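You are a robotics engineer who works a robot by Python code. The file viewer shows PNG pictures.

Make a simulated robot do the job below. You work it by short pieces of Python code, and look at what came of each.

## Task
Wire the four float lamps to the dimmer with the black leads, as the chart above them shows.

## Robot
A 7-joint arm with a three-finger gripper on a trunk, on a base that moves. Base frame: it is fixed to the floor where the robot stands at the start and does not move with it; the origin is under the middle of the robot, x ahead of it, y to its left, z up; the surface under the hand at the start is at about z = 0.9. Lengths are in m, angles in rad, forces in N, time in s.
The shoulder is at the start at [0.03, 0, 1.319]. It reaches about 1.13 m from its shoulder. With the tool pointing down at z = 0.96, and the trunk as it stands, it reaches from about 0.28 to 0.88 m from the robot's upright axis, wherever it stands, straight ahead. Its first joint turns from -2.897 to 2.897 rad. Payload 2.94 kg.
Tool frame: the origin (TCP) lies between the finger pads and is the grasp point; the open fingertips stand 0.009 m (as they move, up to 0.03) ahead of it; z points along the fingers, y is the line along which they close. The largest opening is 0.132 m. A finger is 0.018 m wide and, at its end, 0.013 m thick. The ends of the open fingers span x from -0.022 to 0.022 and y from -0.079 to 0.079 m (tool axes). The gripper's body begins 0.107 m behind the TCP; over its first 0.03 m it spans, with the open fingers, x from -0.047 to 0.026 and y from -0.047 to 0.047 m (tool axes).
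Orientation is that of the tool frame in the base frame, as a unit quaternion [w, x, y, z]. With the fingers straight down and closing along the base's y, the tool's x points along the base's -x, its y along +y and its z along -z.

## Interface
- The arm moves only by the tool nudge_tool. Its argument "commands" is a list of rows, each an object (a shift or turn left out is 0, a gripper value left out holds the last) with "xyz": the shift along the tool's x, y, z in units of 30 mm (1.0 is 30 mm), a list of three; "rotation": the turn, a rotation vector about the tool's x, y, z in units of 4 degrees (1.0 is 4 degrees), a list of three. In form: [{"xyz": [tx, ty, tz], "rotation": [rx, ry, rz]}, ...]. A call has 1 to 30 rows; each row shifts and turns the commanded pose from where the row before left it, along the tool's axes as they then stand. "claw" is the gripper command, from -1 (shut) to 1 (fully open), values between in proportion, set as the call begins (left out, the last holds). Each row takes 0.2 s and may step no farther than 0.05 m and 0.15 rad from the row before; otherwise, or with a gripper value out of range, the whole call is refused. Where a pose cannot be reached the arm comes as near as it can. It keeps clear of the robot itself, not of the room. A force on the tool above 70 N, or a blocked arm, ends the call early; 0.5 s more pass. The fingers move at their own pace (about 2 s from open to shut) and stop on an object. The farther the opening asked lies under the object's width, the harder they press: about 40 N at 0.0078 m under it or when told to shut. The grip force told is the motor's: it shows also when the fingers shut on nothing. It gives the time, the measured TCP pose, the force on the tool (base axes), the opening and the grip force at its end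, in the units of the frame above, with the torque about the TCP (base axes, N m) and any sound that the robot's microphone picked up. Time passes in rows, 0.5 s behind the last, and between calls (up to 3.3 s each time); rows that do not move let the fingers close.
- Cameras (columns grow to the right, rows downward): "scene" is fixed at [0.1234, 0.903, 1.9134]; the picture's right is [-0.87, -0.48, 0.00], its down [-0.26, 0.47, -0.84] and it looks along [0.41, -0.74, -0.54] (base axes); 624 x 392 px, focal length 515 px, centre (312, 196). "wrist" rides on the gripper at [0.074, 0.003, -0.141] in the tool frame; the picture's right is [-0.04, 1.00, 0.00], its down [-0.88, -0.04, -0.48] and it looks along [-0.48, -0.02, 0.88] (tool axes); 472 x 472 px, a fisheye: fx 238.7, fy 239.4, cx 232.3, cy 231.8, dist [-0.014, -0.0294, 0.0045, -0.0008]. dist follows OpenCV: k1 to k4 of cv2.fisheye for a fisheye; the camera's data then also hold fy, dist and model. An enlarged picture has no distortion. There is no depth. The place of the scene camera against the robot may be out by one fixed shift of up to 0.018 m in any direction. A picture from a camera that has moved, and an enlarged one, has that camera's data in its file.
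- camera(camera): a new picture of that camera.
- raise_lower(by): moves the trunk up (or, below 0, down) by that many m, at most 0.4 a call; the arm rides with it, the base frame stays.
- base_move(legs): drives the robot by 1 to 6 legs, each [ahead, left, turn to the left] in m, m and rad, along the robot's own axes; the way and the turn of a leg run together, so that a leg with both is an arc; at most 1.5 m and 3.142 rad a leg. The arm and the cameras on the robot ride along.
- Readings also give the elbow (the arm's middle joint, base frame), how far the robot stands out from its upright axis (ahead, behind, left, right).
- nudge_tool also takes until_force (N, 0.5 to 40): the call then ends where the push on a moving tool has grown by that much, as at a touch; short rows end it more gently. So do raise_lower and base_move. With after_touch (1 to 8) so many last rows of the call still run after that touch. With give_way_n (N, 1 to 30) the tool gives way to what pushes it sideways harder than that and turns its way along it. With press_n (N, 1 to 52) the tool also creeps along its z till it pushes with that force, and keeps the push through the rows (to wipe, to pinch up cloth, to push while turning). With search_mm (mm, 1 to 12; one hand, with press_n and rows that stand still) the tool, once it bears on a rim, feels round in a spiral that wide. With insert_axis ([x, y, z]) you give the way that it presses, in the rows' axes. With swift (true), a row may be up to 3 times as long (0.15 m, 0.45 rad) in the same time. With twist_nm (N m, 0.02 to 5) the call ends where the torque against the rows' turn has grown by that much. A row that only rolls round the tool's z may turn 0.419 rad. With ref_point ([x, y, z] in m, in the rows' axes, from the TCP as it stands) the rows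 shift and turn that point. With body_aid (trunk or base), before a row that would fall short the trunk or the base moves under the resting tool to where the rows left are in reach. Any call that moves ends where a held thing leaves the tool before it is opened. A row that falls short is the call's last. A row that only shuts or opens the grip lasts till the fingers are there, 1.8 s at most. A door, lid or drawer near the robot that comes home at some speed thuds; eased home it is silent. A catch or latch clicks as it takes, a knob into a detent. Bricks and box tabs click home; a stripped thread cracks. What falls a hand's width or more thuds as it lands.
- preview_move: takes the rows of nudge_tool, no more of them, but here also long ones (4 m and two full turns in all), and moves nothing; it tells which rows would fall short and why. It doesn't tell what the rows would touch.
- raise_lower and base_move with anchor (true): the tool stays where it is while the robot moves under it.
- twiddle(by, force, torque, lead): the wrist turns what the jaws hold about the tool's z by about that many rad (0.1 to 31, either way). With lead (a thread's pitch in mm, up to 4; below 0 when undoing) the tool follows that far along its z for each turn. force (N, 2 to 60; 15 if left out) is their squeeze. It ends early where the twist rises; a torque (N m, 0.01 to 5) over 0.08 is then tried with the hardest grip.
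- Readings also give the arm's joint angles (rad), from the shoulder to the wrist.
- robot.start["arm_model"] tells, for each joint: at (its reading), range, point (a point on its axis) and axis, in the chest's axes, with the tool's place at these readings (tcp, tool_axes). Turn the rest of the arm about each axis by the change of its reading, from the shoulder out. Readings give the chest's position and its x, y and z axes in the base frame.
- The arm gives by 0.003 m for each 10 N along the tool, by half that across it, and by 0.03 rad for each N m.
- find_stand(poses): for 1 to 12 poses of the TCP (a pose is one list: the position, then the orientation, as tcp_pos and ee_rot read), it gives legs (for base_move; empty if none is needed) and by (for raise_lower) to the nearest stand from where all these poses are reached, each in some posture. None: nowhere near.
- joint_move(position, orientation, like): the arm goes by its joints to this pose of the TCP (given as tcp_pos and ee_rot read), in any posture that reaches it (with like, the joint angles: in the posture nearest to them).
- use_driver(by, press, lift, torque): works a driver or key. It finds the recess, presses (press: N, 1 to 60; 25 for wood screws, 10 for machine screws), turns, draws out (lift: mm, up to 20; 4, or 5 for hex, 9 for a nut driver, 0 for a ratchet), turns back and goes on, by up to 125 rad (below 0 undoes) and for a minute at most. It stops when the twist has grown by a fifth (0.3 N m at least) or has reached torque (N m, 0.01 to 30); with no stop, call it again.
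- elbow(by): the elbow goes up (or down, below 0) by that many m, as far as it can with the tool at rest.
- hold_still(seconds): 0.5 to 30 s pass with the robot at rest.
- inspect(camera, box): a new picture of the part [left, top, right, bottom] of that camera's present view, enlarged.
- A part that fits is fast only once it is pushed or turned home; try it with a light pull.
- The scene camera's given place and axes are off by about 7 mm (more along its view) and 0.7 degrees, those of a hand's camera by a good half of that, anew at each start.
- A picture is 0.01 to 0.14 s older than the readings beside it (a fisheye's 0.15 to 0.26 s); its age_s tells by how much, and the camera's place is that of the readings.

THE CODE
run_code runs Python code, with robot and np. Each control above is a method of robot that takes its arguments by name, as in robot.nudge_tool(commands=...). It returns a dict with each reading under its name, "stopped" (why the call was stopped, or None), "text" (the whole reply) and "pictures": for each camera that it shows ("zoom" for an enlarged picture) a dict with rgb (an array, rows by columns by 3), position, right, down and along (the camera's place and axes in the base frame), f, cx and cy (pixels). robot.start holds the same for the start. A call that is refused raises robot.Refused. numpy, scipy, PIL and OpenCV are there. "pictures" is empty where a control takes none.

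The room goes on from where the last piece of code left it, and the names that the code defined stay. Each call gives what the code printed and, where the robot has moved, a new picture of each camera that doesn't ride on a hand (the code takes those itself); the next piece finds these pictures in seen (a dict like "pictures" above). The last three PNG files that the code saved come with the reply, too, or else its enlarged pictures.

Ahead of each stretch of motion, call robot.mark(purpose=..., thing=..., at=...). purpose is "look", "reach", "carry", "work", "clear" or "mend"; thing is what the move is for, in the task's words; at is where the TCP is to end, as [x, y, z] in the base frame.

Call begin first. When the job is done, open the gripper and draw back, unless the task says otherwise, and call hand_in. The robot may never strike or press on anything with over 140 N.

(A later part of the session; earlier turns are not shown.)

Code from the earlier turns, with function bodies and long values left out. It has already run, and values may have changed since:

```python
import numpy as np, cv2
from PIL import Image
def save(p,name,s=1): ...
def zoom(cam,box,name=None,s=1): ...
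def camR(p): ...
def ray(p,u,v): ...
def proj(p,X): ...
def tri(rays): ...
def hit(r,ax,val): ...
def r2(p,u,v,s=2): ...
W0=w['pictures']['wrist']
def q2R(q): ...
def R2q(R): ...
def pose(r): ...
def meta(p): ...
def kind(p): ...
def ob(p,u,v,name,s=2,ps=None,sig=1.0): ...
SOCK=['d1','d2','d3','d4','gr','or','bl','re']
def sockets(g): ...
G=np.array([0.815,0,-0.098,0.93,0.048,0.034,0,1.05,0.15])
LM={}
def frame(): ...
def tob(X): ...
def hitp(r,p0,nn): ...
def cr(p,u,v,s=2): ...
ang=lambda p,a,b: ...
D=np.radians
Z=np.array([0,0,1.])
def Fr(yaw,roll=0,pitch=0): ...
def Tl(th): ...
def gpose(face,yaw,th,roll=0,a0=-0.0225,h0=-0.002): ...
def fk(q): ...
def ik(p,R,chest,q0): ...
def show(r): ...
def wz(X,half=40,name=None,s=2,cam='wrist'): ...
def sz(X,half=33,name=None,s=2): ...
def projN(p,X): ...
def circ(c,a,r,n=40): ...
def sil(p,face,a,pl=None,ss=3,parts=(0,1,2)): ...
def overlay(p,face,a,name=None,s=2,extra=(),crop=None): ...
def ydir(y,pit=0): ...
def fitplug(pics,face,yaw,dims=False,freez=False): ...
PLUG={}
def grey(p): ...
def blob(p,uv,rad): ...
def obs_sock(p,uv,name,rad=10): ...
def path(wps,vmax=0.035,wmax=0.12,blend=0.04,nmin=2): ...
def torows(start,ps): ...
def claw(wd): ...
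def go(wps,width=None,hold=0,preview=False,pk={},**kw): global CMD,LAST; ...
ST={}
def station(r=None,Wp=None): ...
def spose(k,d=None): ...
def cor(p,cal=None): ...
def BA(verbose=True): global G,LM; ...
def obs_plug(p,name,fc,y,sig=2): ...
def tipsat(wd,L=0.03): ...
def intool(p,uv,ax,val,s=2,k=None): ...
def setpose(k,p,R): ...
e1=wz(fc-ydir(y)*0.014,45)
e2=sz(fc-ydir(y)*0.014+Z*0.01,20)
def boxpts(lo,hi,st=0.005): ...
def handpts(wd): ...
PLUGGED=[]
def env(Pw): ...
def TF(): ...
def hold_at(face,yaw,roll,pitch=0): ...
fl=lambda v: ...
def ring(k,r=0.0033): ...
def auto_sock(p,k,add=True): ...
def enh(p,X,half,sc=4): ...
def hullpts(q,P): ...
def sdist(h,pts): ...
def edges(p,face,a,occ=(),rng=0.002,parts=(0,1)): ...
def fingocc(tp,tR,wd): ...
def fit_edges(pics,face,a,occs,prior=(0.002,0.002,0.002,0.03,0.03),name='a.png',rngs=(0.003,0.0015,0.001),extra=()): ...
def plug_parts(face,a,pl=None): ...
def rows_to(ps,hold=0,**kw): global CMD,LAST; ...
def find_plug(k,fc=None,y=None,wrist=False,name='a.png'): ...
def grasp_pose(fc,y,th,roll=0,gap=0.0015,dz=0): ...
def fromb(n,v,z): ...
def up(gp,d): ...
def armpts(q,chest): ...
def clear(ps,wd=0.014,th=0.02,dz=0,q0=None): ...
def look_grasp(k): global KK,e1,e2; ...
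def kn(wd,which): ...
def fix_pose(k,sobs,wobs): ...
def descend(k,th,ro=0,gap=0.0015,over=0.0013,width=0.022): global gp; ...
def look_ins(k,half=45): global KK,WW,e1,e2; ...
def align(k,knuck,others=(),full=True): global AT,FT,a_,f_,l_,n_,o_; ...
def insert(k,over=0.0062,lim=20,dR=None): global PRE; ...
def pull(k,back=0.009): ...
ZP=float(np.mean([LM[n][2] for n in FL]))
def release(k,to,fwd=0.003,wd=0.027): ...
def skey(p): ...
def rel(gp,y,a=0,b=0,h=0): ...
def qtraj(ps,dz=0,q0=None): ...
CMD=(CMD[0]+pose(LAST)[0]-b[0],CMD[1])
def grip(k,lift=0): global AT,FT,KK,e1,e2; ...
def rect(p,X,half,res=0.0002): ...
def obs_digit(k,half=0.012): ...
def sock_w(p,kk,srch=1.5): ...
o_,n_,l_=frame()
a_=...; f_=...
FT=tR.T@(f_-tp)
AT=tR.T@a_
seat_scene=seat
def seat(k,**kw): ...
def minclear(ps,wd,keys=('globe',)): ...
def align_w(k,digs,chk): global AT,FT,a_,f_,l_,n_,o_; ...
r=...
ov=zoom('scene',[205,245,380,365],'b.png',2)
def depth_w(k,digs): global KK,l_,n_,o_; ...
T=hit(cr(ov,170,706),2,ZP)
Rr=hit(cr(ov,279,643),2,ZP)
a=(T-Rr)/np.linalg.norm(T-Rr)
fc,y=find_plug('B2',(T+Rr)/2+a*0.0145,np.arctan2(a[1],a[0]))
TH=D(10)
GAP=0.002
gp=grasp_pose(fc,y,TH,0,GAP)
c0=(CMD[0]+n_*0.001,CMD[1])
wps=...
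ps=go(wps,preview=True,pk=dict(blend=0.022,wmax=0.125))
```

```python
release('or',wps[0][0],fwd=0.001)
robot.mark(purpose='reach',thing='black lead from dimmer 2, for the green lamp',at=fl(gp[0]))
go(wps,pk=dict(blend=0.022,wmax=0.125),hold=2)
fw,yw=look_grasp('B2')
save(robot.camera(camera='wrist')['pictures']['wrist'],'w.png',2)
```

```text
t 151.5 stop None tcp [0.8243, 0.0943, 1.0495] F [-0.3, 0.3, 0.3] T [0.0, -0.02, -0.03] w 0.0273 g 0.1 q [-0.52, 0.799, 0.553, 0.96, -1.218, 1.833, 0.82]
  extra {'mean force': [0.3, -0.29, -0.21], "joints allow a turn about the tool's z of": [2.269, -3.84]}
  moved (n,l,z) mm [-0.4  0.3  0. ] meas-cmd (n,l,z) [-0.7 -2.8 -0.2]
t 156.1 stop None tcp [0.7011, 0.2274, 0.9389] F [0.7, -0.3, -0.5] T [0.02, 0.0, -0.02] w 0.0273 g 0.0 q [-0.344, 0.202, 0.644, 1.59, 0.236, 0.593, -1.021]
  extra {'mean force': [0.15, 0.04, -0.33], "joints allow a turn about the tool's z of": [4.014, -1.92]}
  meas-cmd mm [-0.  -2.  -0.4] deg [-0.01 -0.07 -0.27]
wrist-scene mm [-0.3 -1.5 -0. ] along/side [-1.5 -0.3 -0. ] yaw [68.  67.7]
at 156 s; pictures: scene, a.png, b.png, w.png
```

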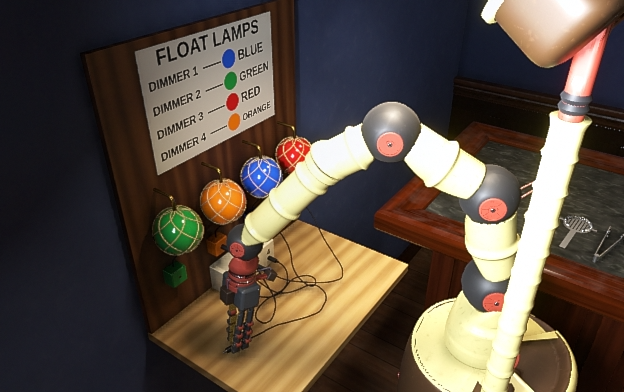

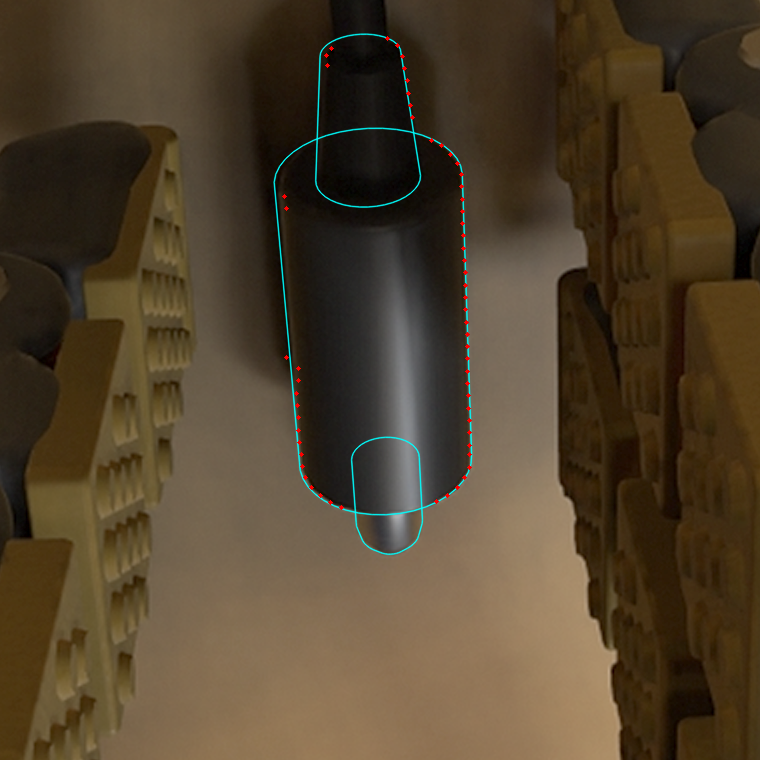

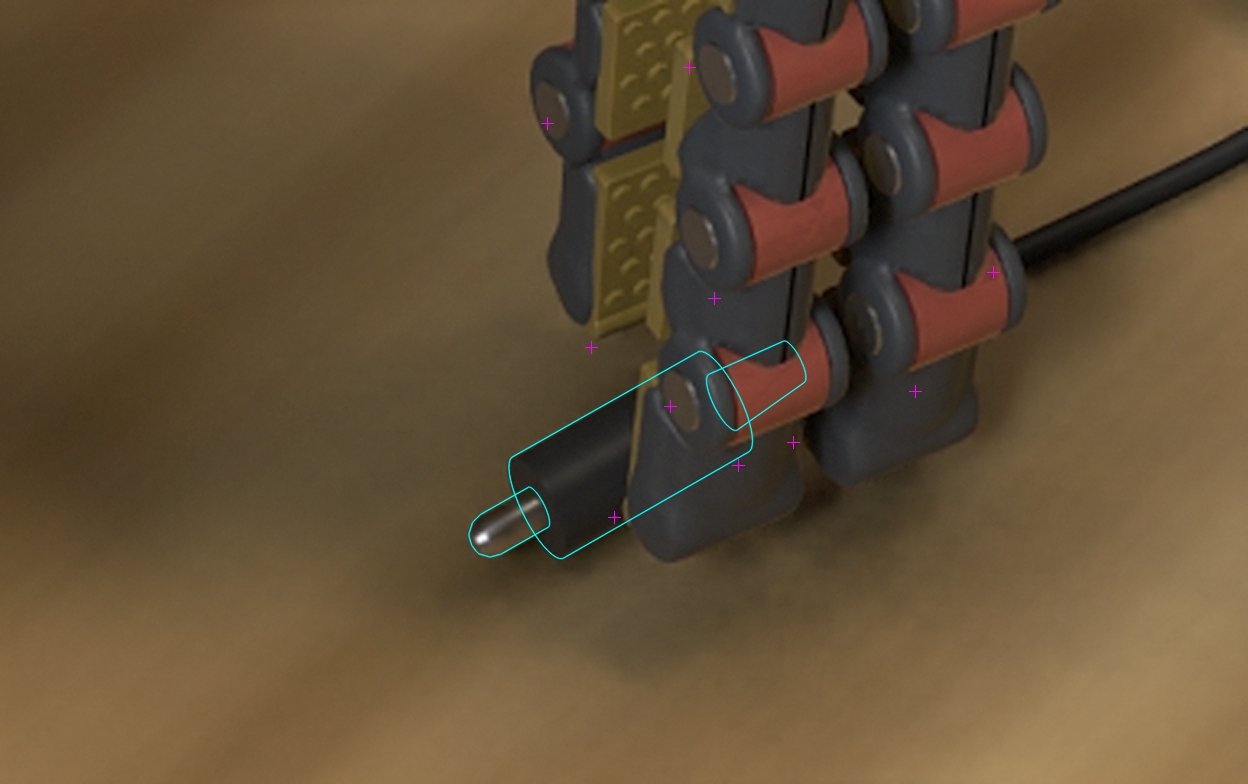

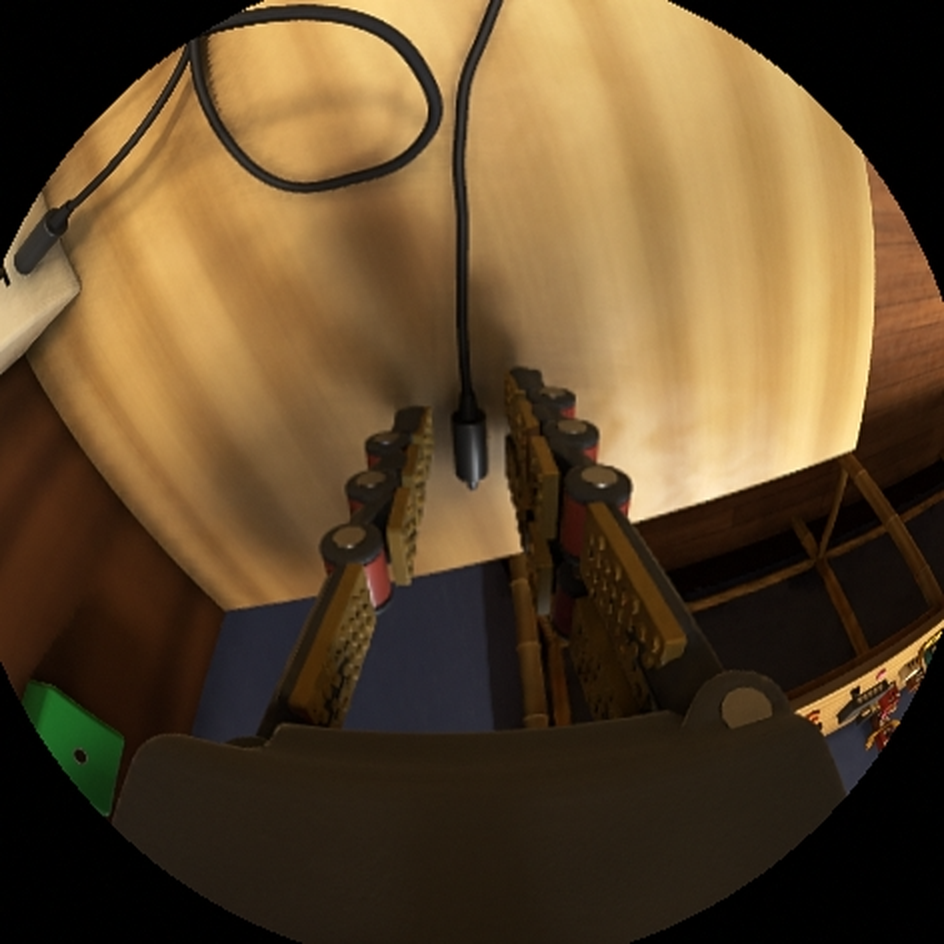

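```python
tp,tR=spose(KK); fc,y=PLUG['B2']; wd=0.0277
tp,tR=fix_pose(KK,[(e2,(681,399),kn(wd,'f3')),(e2,(699,238),kn(wd,'f2')),(e2,(552,108),kn(wd,'u3'))],[(tR.T@(fw-tp),fc)])
print('left table leg',hit(cr(W0,840,425),2,0))
r=descend('B2',TH,0,GAP,over=0.0008)
if 0.8<r['mean force'][2]<12:
    grip('B2')
    RD=D(-58)
    wps=[(CMD[0]+Z*0.03,CMD[1]),hold_at(fromb(-0.085,0.235,1.01),G[2]+D(30),D(-32)),hold_at(LM['gr']-n_*0.05,G[2],RD),hold_at(LM['gr']-n_*0.017,G[2],RD)]
    ps=go(wps,preview=True,pk=dict(blend=0.025,vmax=0.025,wmax=0.12)); clear(ps[1:],0.014,0.04); print(qtraj(ps)[::4].round(2))
    go(wps+[hold_at(LM['gr']+n_*0.008,G[2],RD)],preview=True)
    clear([hold_at(LM['gr'],G[2],RD)],0.027,0.04,0,qtraj(ps)[-1])
```

```text
pose fix [-0.9 -0.5  2.3  0.1 -4.9  0.9] res 1.6
left table leg [1.0303 1.3445 0.    ]
step [ 1.2  2.2 -8.9]
t 157.4 stop None tcp [0.702, 0.2316, 0.9332] F [0.5, -0.5, 4.5] T [-0.03, 0.04, -0.01] w 0.0224 g 0.0 q [-0.347, 0.218, 0.648, 1.58, 0.236, 0.588, -1.019]
  extra {'mean force': [0.52, -0.3, 3.95], "joints allow a turn about the tool's z of": [4.014, -1.92]}
  meas-cmd mm [-0.4  0.   2.8] deg [-0.07  0.03 -0.27]
t 159.0 stop None tcp [0.702, 0.2291, 0.9325] F [-1.8, 0.3, 3.6] T [0.02, 0.06, -0.02] w 0.0137 g 39.7 q [-0.347, 0.222, 0.648, 1.578, 0.236, 0.59, -1.019]
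  extra {'mean force': [-1.29, 0.34, 3.66], "joints allow a turn about the tool's z of": [4.014, -1.92]}
  meas-cmd mm [-0.4 -2.5  2.1] deg [-0.17  0.37 -0.24]
FT [-0.0236  0.      0.0306] AT [-0.9848 -0.0015  0.1736]
19 every row is in reach
clear: [('tip', 'cube_gr', 19.4, 17), ('fing', 'cube_gr', 21.3, 17), ('tip', 'shelf', 21.6, 0), ('fing', 'globe_gr', 35.7, 17)] q [-0.64  0.87  0.37  0.77 -0.84  1.75  0.76]
[[-0.35  0.23  0.64  1.57  0.23  0.6  -1.02]
 [-0.45  0.14  0.63  1.6  -0.18  0.58 -0.36]
 [-0.61  0.12  0.7   1.49 -0.65  0.81  0.45]
 [-0.68  0.38  0.61  1.22 -0.76  1.26  0.77]
 [-0.66  0.8   0.41  0.84 -0.82  1.72  0.8 ]]
19 every row is in reach
clear: [('tip', 'cube_gr', 2.4, 0), ('fing', 'cube_gr', 5.0, 0), ('fing', 'globe_gr', 34.4, 0), ('brown', 'wall', 38.2, 0), ('tip', 'wall', 38.5, 0), ('body', 'globe_gr', 39.8, 0)] q [-0.62  0.92  0.33  0.72 -0.85  1.76  0.73]
at 159 s; pictures: scene, a.png, b.png
```

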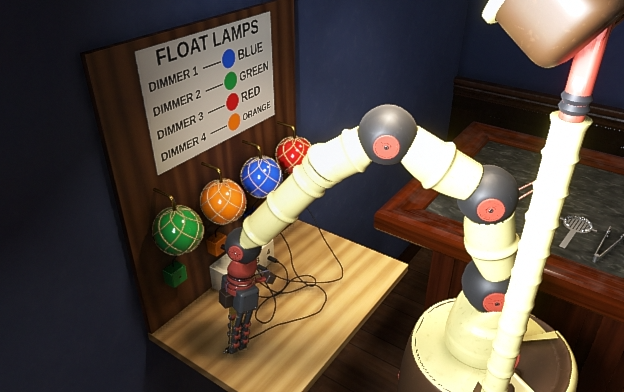

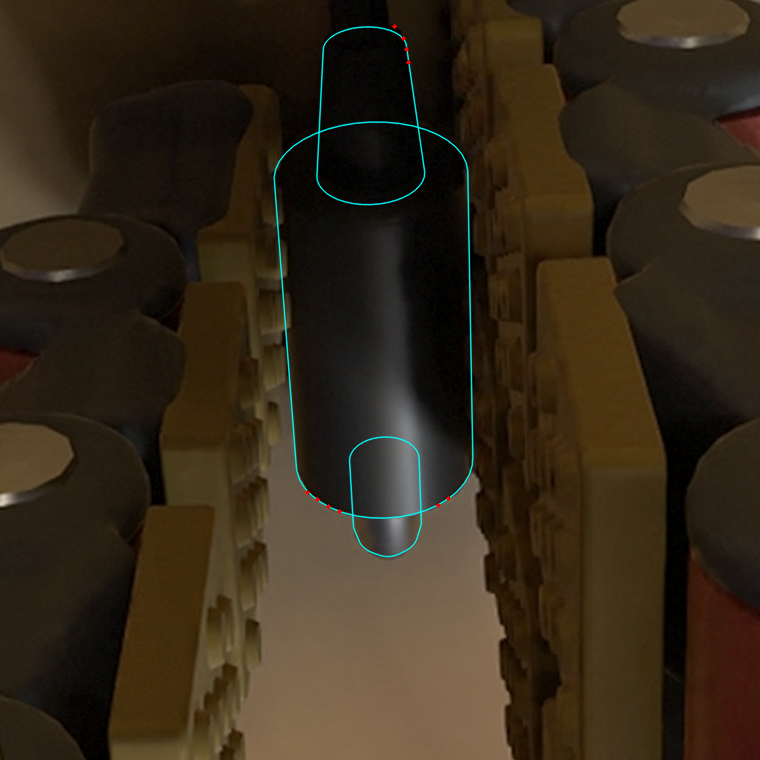

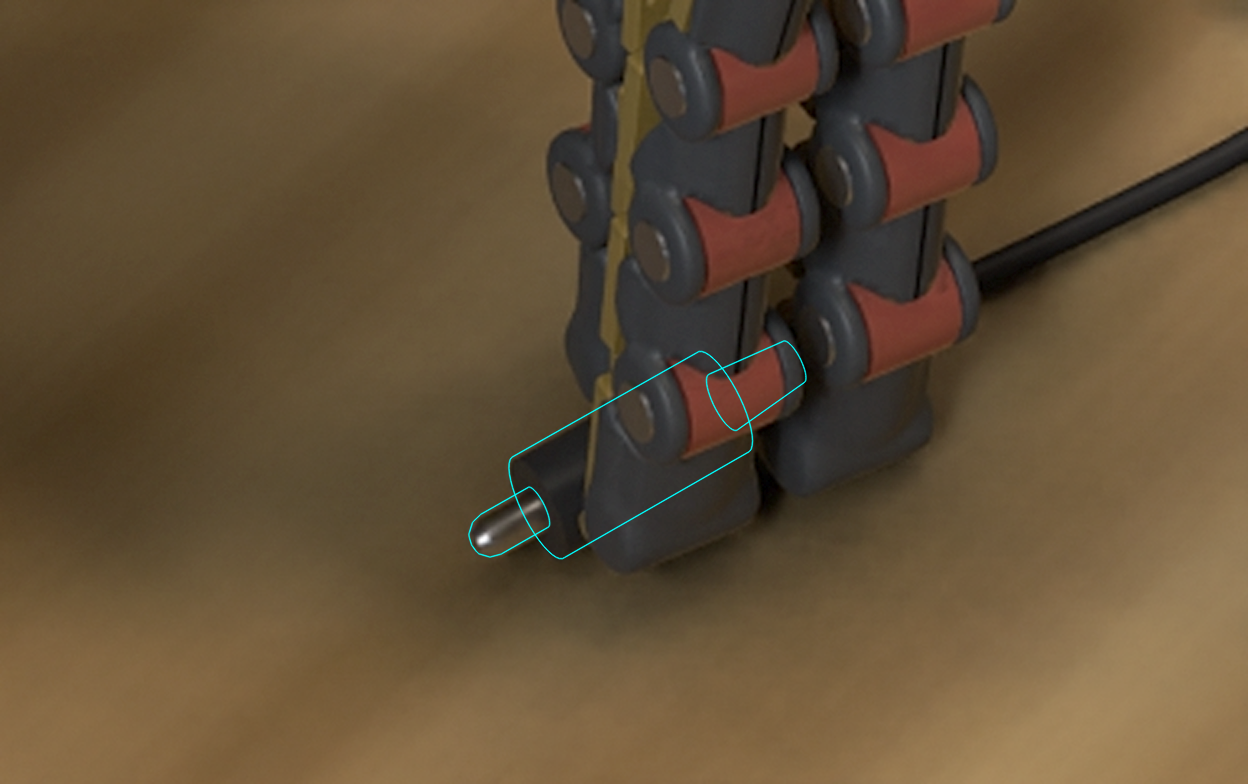

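```python
robot.mark(purpose='carry',thing='black lead plug to the green lamp',at=fl(wps[-1][0]))
go(wps,pk=dict(blend=0.025,vmax=0.025,wmax=0.12),hold=2)
look_ins('gr')
```

```text
t 163.4 stop None tcp [0.8248, 0.2424, 1.0609] F [-0.2, -0.7, -0.7] T [0.02, 0.01, 0.02] w 0.0137 g 40.1 q [-0.639, 0.84, 0.363, 0.819, -0.834, 1.738, 0.785]
  extra {'mean force': [0.2, 0.04, 0.17], "joints allow a turn about the tool's z of": [2.269, -3.665]}
  meas-cmd mm [-0.5 -1.5 -0.6] deg [ 0.02 -0.14 -0.14]
{'r3': array([749., 705.]), 'r2': array([626., 744.]), 't3': array([751., 375.]), 't2': array([631., 397.])}
at 163 s; pictures: scene, w.png, a.png, b.png
```

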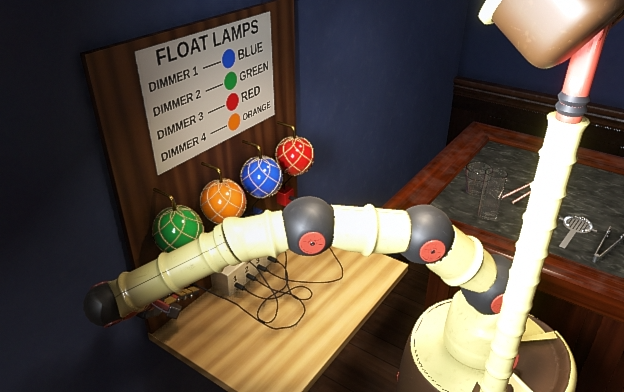

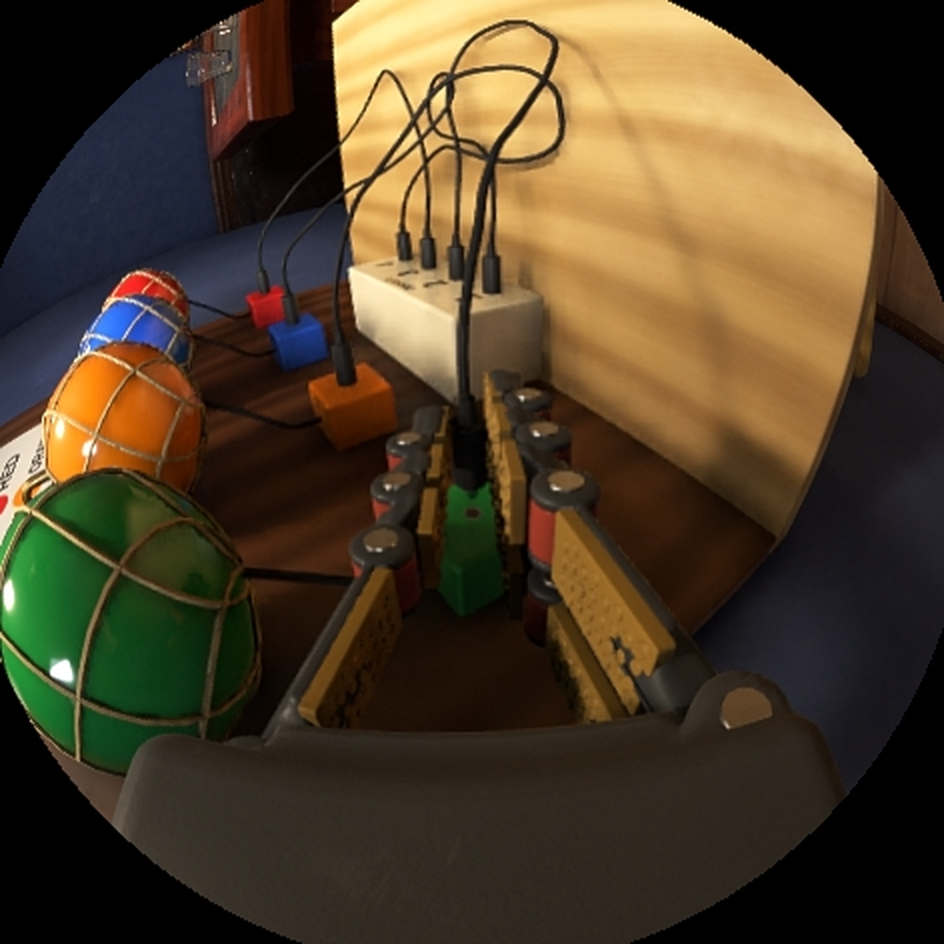

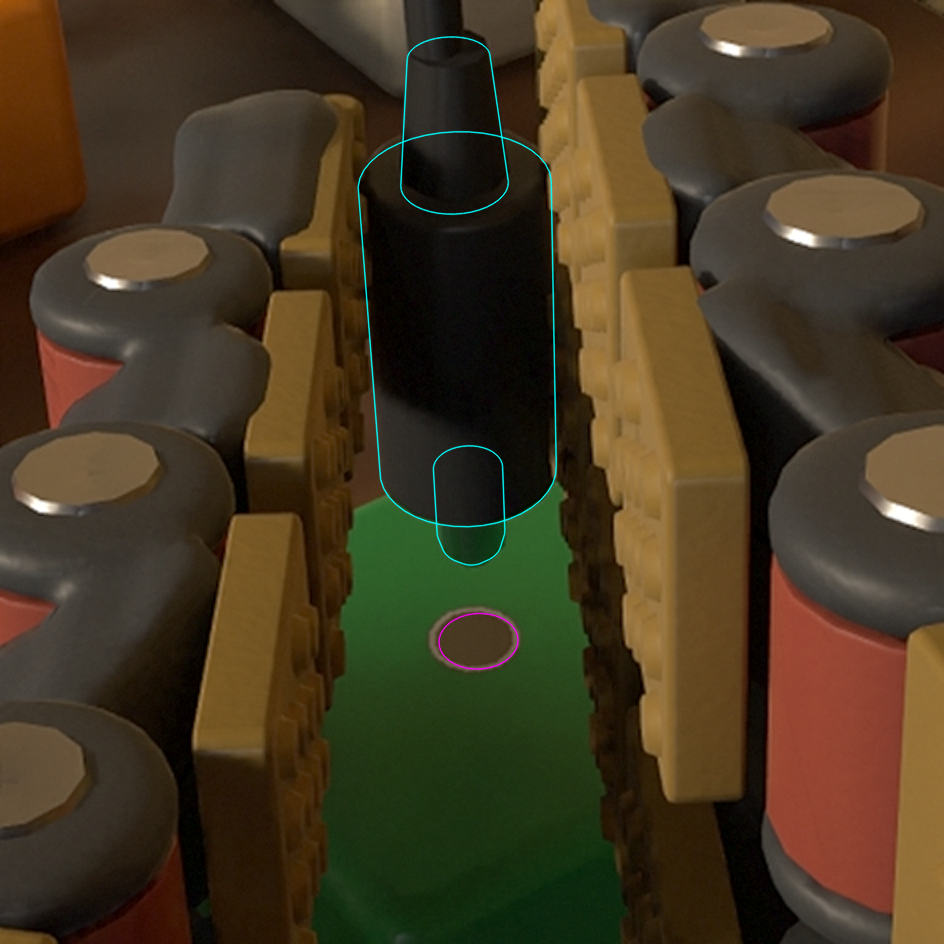

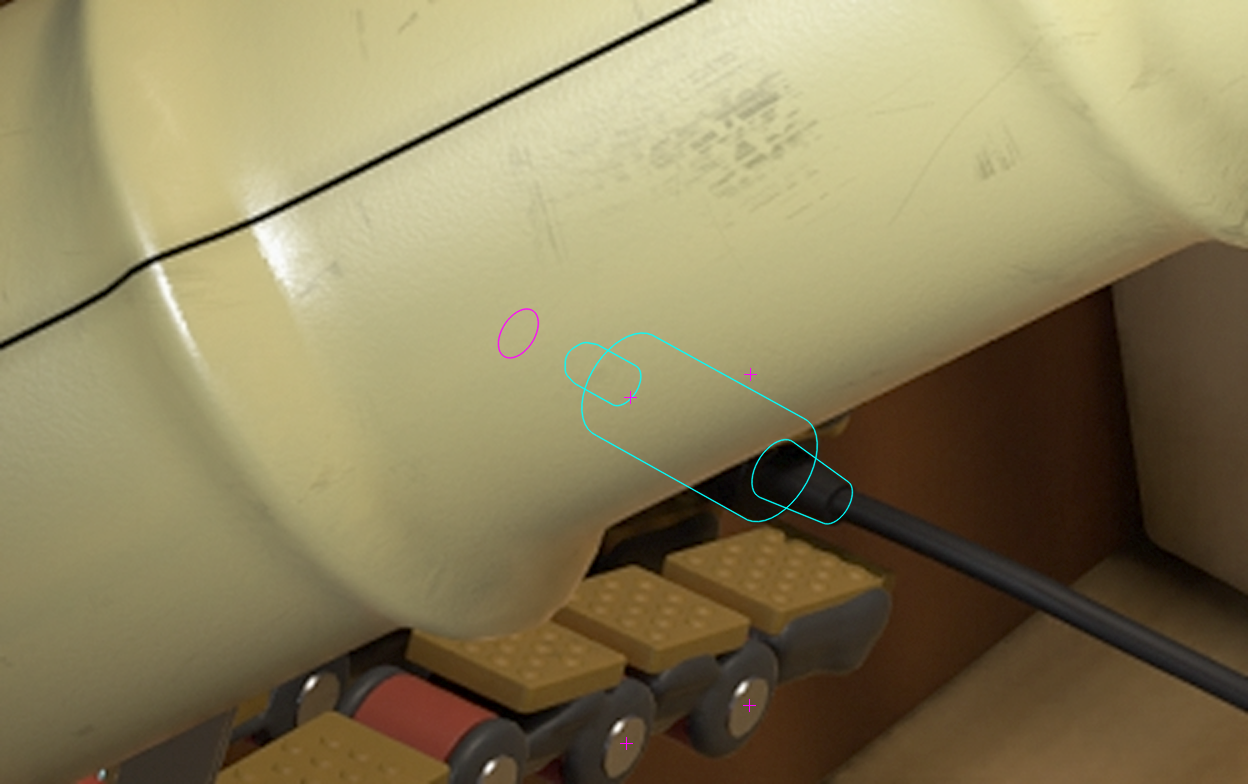

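```python
ob(e1,474,638,'gr'); ob(e2,749,706,'@r3',ps=KK); ob(e2,626,745,'@r2',ps=KK)
ims=[]
for j in ('d1','d3','d4'):
    p=wz(LM[j]-n_*0.015,40); f,a=fit_edges([p],LM[j],n_,[[]],prior=(0.002,0.002,0.002,0.01,0.01),rngs=(0.0025,0.001),name=None)
    ob(p,*proj(cor(p),f),j,s=1,sig=3); print(j,(tob(f)-tob(LM[j]))*1000)
BA(False); o_,n_,l_=frame(); tp,tR=spose(KK); print('d',ST[KK]['d']*1000,'true-cmd',(tob(tp)-tob(CMD[0]))*1000)
k='gr'
f_,a_=fit_edges([e1],tp+tR@FT,tR@AT,[fingocc(tp,tR,0.014)],prior=(0.0005,0.0005,0.0005,0.015,0.01),rngs=(0.001,0.0007),extra=[ring(k)])
print(FT,tR.T@(f_-tp),tR.T@a_); FT=tR.T@(f_-tp); AT=tR.T@a_
print('face-sock',((tob(f_)-tob(LM[k]))*1000).round(2),'tip',((tob(f_+a_*.008)-tob(LM[k]))*1000).round(2),'tilt',np.degrees([a_@l_,a_[2]]).round(2))
save(np.hstack([overlay(wz(LM[j]-n_*0.015,40),LM[j],n_,crop=220) for j in ('or','bl','re','d1')]),'b.png')
_=overlay(e2,f_,a_,'c.png')
```

```text
d1 [ 0.8867 -1.4107 -0.8981]
d3 [ 0.592  -0.2141 -0.5574]
d4 [ 0.6634 -0.4512 -0.6446]
d [-0.1156  0.3314  0.0009 -0.8063  1.7658  0.6232] true-cmd [-0.7758 -0.9126 -0.6119]
[-0.0236  0.      0.0306] [-0.0235  0.0001  0.0305] [-0.9857 -0.0011  0.1683]
face-sock [-17.91  -0.81  -0.68] tip [-9.91 -0.79 -0.67] tilt [0.14 0.08]
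at 163 s; pictures: a.png, b.png, c.png
```

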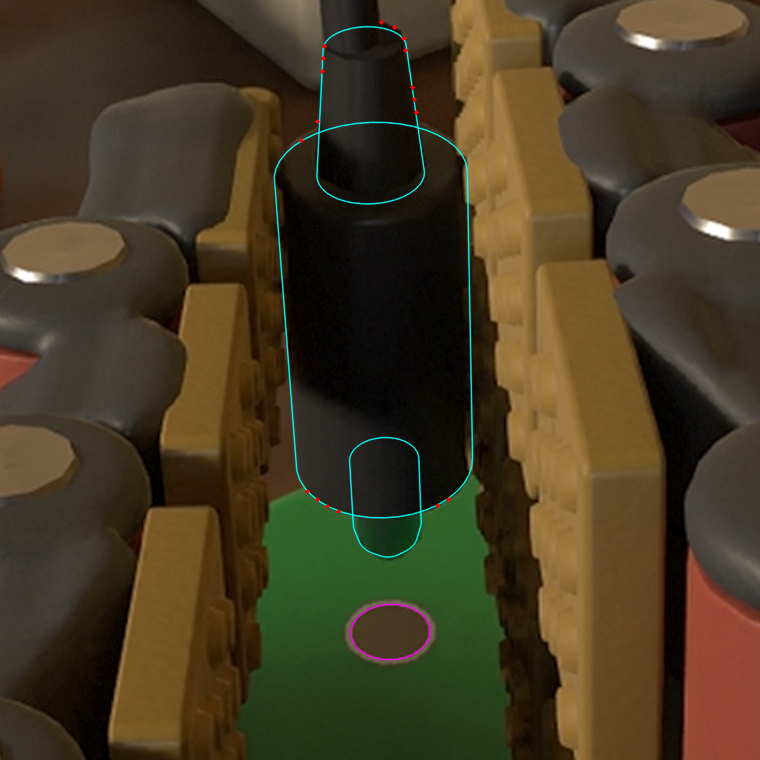

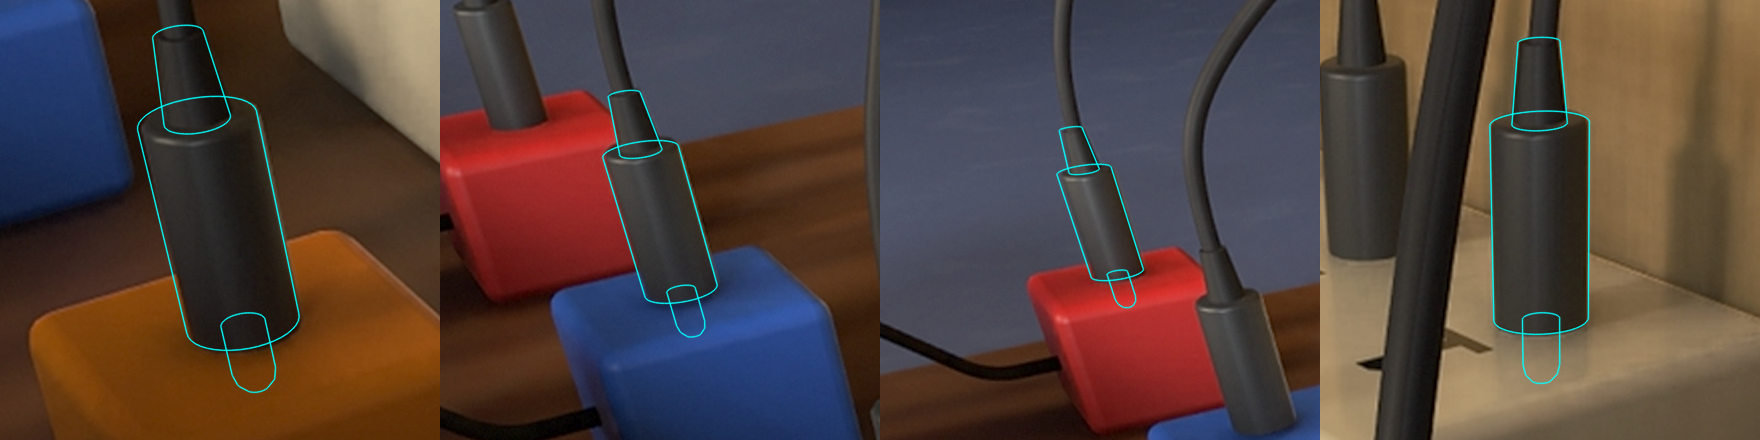

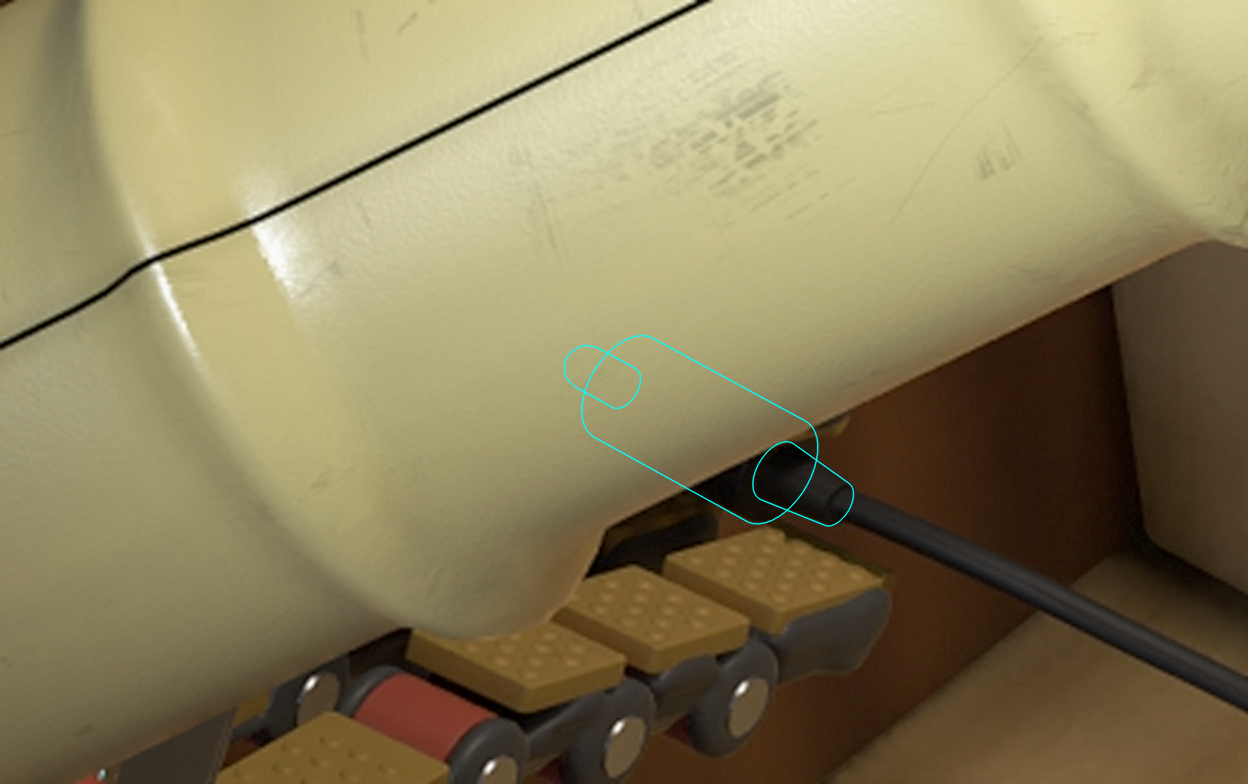

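```python
r=insert('gr',over=0.0058)
if r.get('heard')=='snap' and not r['stopped']:
    Fn=-np.array(r['mean force'])@n_
    r=pull('gr',min(0.0075,(Fn+2.5)/2700)); PLUGGED.append('gr')
```

```text
t 166.6 stop None tcp [0.8436, 0.2411, 1.0611] F [-12.9, 2.2, 0.8] T [0.05, 0.14, -0.19] w 0.0137 g 40.2 q [-0.62, 0.92, 0.311, 0.74, -0.843, 1.766, 0.733]
  extra {'mean force': [-12.66, 2.36, 0.55], "joints allow a turn about the tool's z of": [2.269, -3.665], 'heard': 'snap'}
  moved (n,l,z) mm [18.8  0.7  0.2] meas-cmd (n,l,z) [-5.2 -1.6 -1.1]
dist 0.017909331582733463
travel (n,l,z) mm [18.8  0.7  0.2]
t 168.1 stop None tcp [0.8433, 0.2408, 1.061] F [2.7, -0.4, -0.4] T [0.05, -0.02, 0.1] w 0.0137 g 39.9 q [-0.625, 0.892, 0.328, 0.766, -0.846, 1.749, 0.75]
  extra {'mean force': [1.55, 0.58, -0.48], "joints allow a turn about the tool's z of": [2.269, -3.665]}
  moved (n,l,z) mm [-0.3 -0.3 -0.1] meas-cmd (n,l,z) [ 0.2 -1.9 -1.2]
travel (n,l,z) mm [18.6  0.4  0.1]
at 168 s; pictures: scene
```

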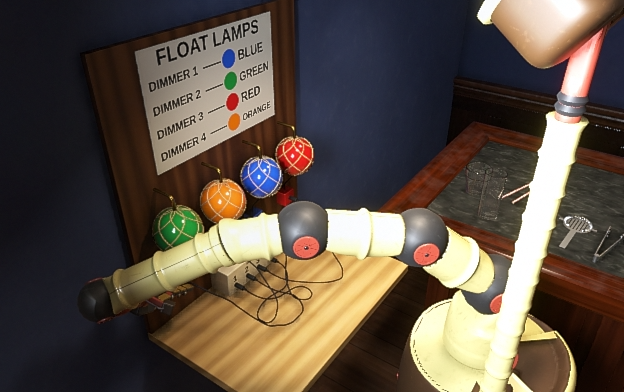

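```python
CAB=[]
for v0,v1 in ((0.225,0.15),(0.075,0.075),(-0.225,-0.2)):
    P=np.array([(-0.004,v0,1.047),(-0.04,v0,1.043),(-0.08,v0+(v1-v0)*.25,1.02),(-0.13,v0+(v1-v0)*.6,0.99),(-0.18,v1,0.955)])
    CAB+= [fromb(*(P[i]+(P[i+1]-P[i])*t)) for i in range(4) for t in np.linspace(0,1,6)]
CAB=np.array(CAB)
from scipy.spatial import cKDTree
def cabclear(ps,wd=0.027):
    T=cKDTree(np.vstack(list(handpts(wd).values()))); return np.array([T.query((CAB-p)@R)[0].min() for p,R in ps])
def regrip(k,th,ro): return gpose(LM[k],G[2],th,ro,a0=-(0.022*np.cos(th)+0.003),h0=-0.011*np.sin(th))
c0=(CMD[0]+n_*0.0005,CMD[1])
for th,ro in ((45,-60),(50,-55),(55,-50),(55,-60),(60,-45)):
    g=regrip('bl',D(th),D(ro)); sb=(g[0]-g[1][:,2]*0.11,g[1])
    w_=[(c0[0]-c0[1][:,2]*0.03-n_*0.006,c0[1]),gpose(fromb(-0.06,0.235,1.095),G[2],D(22),D(-58)),sb]
    ps=path([CMD]+w_,blend=0.022,vmax=0.03); Q=qtraj(ps+[g])
    print(th,ro,'globe',round(minclear([g],0.027),3),round(minclear(ps,0.027),3),'cab',cabclear([g]).round(3),cabclear(ps[3:]).min().round(3),Q[-2].round(2),Q[-1].round(2))
```

```text
45 -60 globe 0.049 0.033 cab [0.043] 0.031 [-0.46 -0.08  0.86  1.8  -1.61  1.11  1.34] [-0.24  0.06  0.89  1.66 -1.81  1.    1.39]
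50 -55 globe 0.048 0.033 cab [0.055] 0.035 [-0.41 -0.19  0.91  1.87 -1.74  1.01  1.46] [-0.2  -0.03  0.95  1.69 -1.96  0.92  1.53]
55 -50 globe 0.048 0.033 cab [0.066] 0.036 [-0.35 -0.3   0.97  1.93 -1.91  0.93  1.61] [-0.15 -0.11  1.02  1.7  -2.13  0.85  1.69]
55 -60 globe 0.053 0.033 cab [0.055] 0.032 [-0.41 -0.19  0.96  1.91 -1.9   1.08  1.55] [-0.19 -0.02  0.98  1.71 -2.12  0.99  1.6 ]
60 -45 globe 0.051 0.033 cab [0.076] 0.037 [-0.28 -0.41  1.05  1.96 -2.11  0.87  1.8 ] [-0.1  -0.19  1.11  1.7  -2.32  0.8   1.88]
at 168 s; pictures: none, as the robot has not moved
```

```python
THB,ROB=D(50),D(-52)
gb=regrip('bl',THB,ROB); sb=(gb[0]-gb[1][:,2]*0.11,gb[1])
wps=[(c0[0]-c0[1][:,2]*0.03-n_*0.006,c0[1]),gpose(fromb(-0.06,0.235,1.095),G[2],D(22),D(-58)),sb]
ps=go(wps,preview=True,pk=dict(blend=0.022,vmax=0.03)); clear(ps,0.027,0.03)
release('gr',wps[-1][0],fwd=0.0005)
go(wps,pk=dict(blend=0.022,vmax=0.03),hold=2)
ims=[]
for k in SOCK:
    seat_scene(k,name='t.png',hand=False); ims.append(cv2.resize(np.array(Image.open('t.png')),(380,380),interpolation=cv2.INTER_AREA))
import os; os.remove('t.png')
save(np.vstack([np.hstack(ims[:4]),np.hstack(ims[4:])]),'a.png')
KK=station(); save(robot.camera(camera='wrist')['pictures']['wrist'],'w.png',2)
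```

```text
16 every row is in reach
clear: [('tip', 'cube_gr', 4.4, 0), ('tip', 'plug_gr', 8.2, 0), ('fing', 'cube_gr', 12.6, 0), ('fing', 'plug_gr', 23.1, 0)] q [-0.39 -0.23  0.91  1.88 -1.74  0.97  1.47]
t 169.5 stop None tcp [0.8434, 0.241, 1.0607] F [0.8, -0.4, 0.7] T [0.02, 0.03, 0.0] w 0.0278 g 0.1 q [-0.623, 0.895, 0.326, 0.763, -0.848, 1.751, 0.747]
  extra {'mean force': [0.11, -0.14, -0.02], "joints allow a turn about the tool's z of": [2.269, -3.665]}
  moved (n,l,z) mm [ 0.1  0.2 -0.3] meas-cmd (n,l,z) [-0.2 -1.7 -1.5]
t 173.5 stop None tcp [0.7173, -0.0053, 1.0975] F [-0.3, -0.3, 0.5] T [0.02, -0.01, -0.02] w 0.0278 g 0.0 q [-0.401, -0.244, 0.918, 1.871, -1.726, 0.972, 1.468]
  extra {'mean force': [-0.06, -0.05, 0.07], "joints allow a turn about the tool's z of": [1.92, -4.538]}
  meas-cmd mm [-2.  -1.5 -0.3] deg [ 0.18 -0.13 -0.28]
d1 face-sock mm [0.09 0.04 0.03] tilt [-0.2  0.3]
d2 face-sock mm [ 0.14  0.06 -0.03] tilt [-0.5  0.4]
d3 face-sock mm [ 0.06  0.17 -0.1 ] tilt [-0.1  0.3]
d4 face-sock mm [ 0.07  0.01 -0.08] tilt [-0.  -0.4]
gr face-sock mm [ 0.3  -0.11 -0.05] tilt [-1.  0.]
or face-sock mm [-0.07  0.04  0.13] tilt [0.5 0.2]
bl face-sock mm [-0.59 -0.08 -0.15] tilt [-0.8  0. ]
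re face-sock mm [ 0.03  0.07 -0.11] tilt [-0.5  0.5]
at 174 s; pictures: scene, a.png, w.png
```

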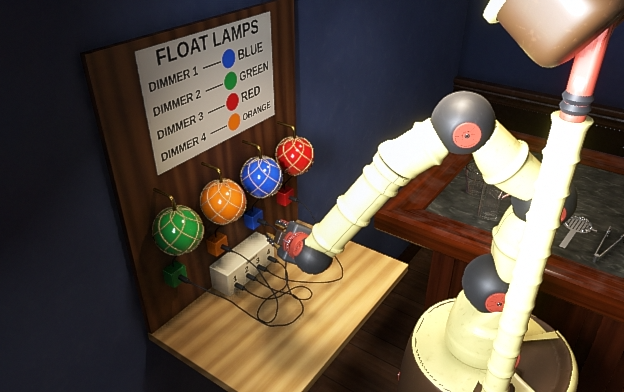

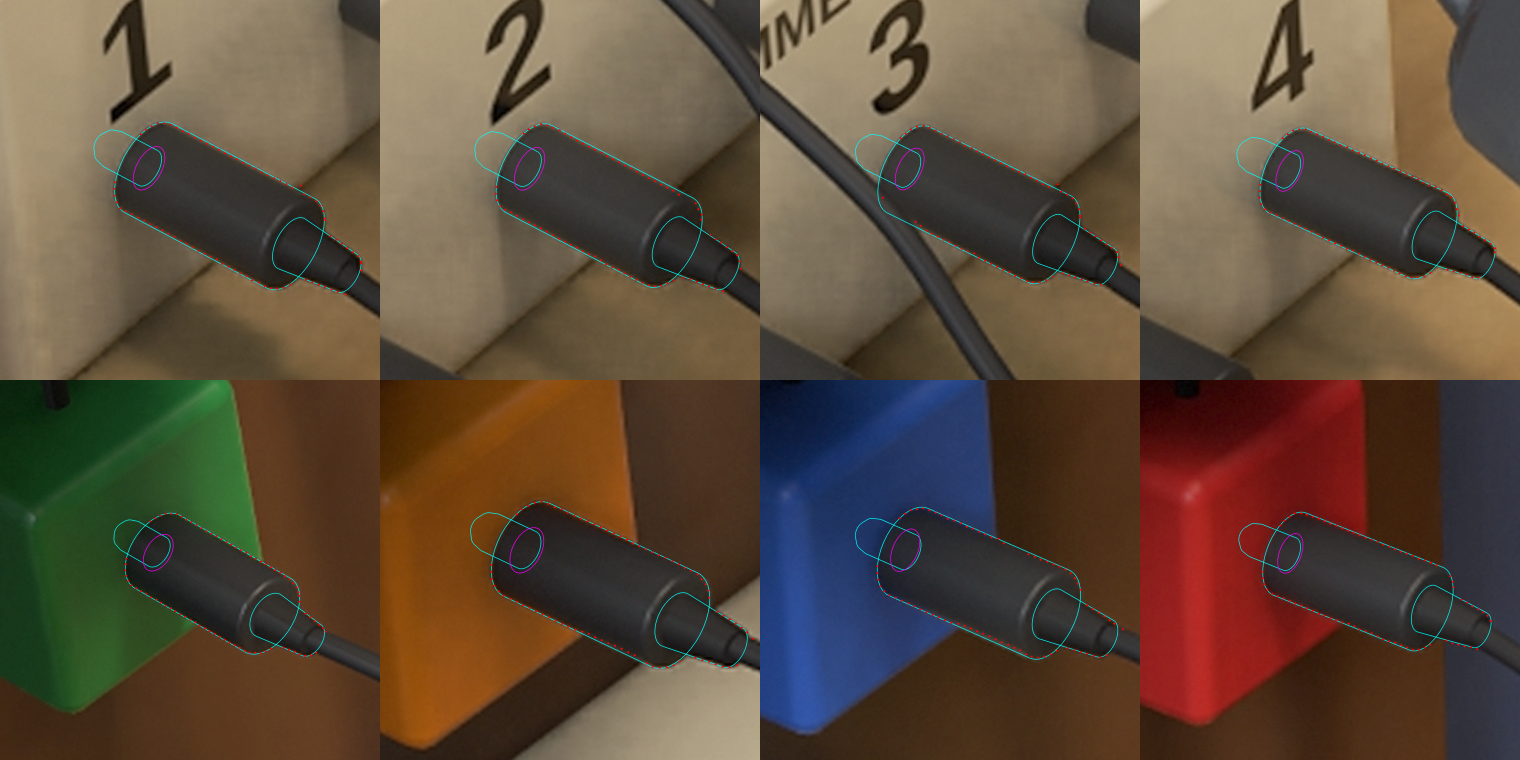

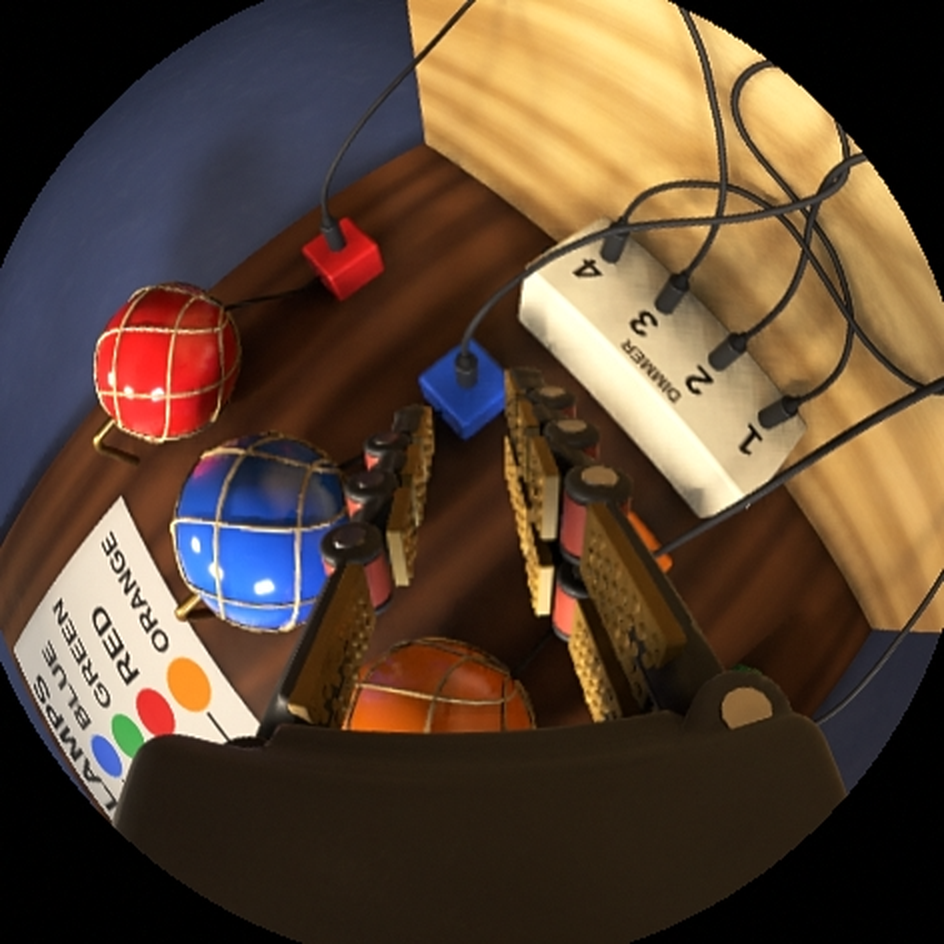

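```python
[obs_digit(d) for d in ('g1','g2','g3','g4')]
for j in ('re',):
    p=wz(LM[j]-n_*0.015,40); f,a=fit_edges([p],LM[j],n_,[[]],prior=(0.002,0.002,0.002,0.01,0.01),rngs=(0.0025,0.001),name=None); ob(p,*proj(cor(p),f),j,s=1,sig=3)
BA(False); o_,n_,l_=frame(); tp,tR=spose(KK); off=CMD[0]-tp; print('cmd-true',off*1000)
gb=regrip('bl',THB,ROB)
robot.mark(purpose='mend',thing='black lead plug in the blue lamp',at=fl(gb[0]))
go([(gb[0]+off,gb[1])],pk=dict(vmax=0.018),hold=2)
KK=station(); tp,tR=spose(KK); e1=wz(LM['bl']-n_*0.015,45)
f_,a_=fit_edges([e1],LM['bl']-n_*0.0006,n_,[fingocc(tp,tR,0.0277)],prior=(0.002,0.002,0.002,0.02,0.02))
print(tR.T@(f_-tp),tR.T@a_,'planned',gb[1].T@(LM['bl']-gb[0]))
save(robot.camera(camera='wrist')['pictures']['wrist'],'w.png',2); _=sz(LM['bl']-n_*0.02,25,'b.png')
```

```text
g1 shift mm [-2.2  2.8] score 0.96
g2 shift mm [-2.   2.2] score 0.96
g3 shift mm [-2.   1.8] score 0.96
g4 shift mm [-1.8  1.2] score 0.95
cmd-true [ 3.6587 -0.5343  0.4329]
t 175.8 stop None tcp [0.7988, -0.0711, 1.0554] F [-0.9, -0.5, -0.3] T [0.01, 0.0, -0.02] w 0.0278 g 0.0 q [-0.194, -0.077, 0.977, 1.663, -1.937, 0.867, 1.531]
  extra {'mean force': [-0.25, 0.17, -0.14], "joints allow a turn about the tool's z of": [1.745, -4.712]}
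  meas-cmd mm [-2.  -2.1  0.6] deg [ 0.18 -0.13 -0.28]
[-0.0171  0.0025  0.0367] [-0.6276 -0.0049  0.7785] planned [-0.0175  0.      0.0374]
at 176 s; pictures: scene, a.png, w.png, b.png
```

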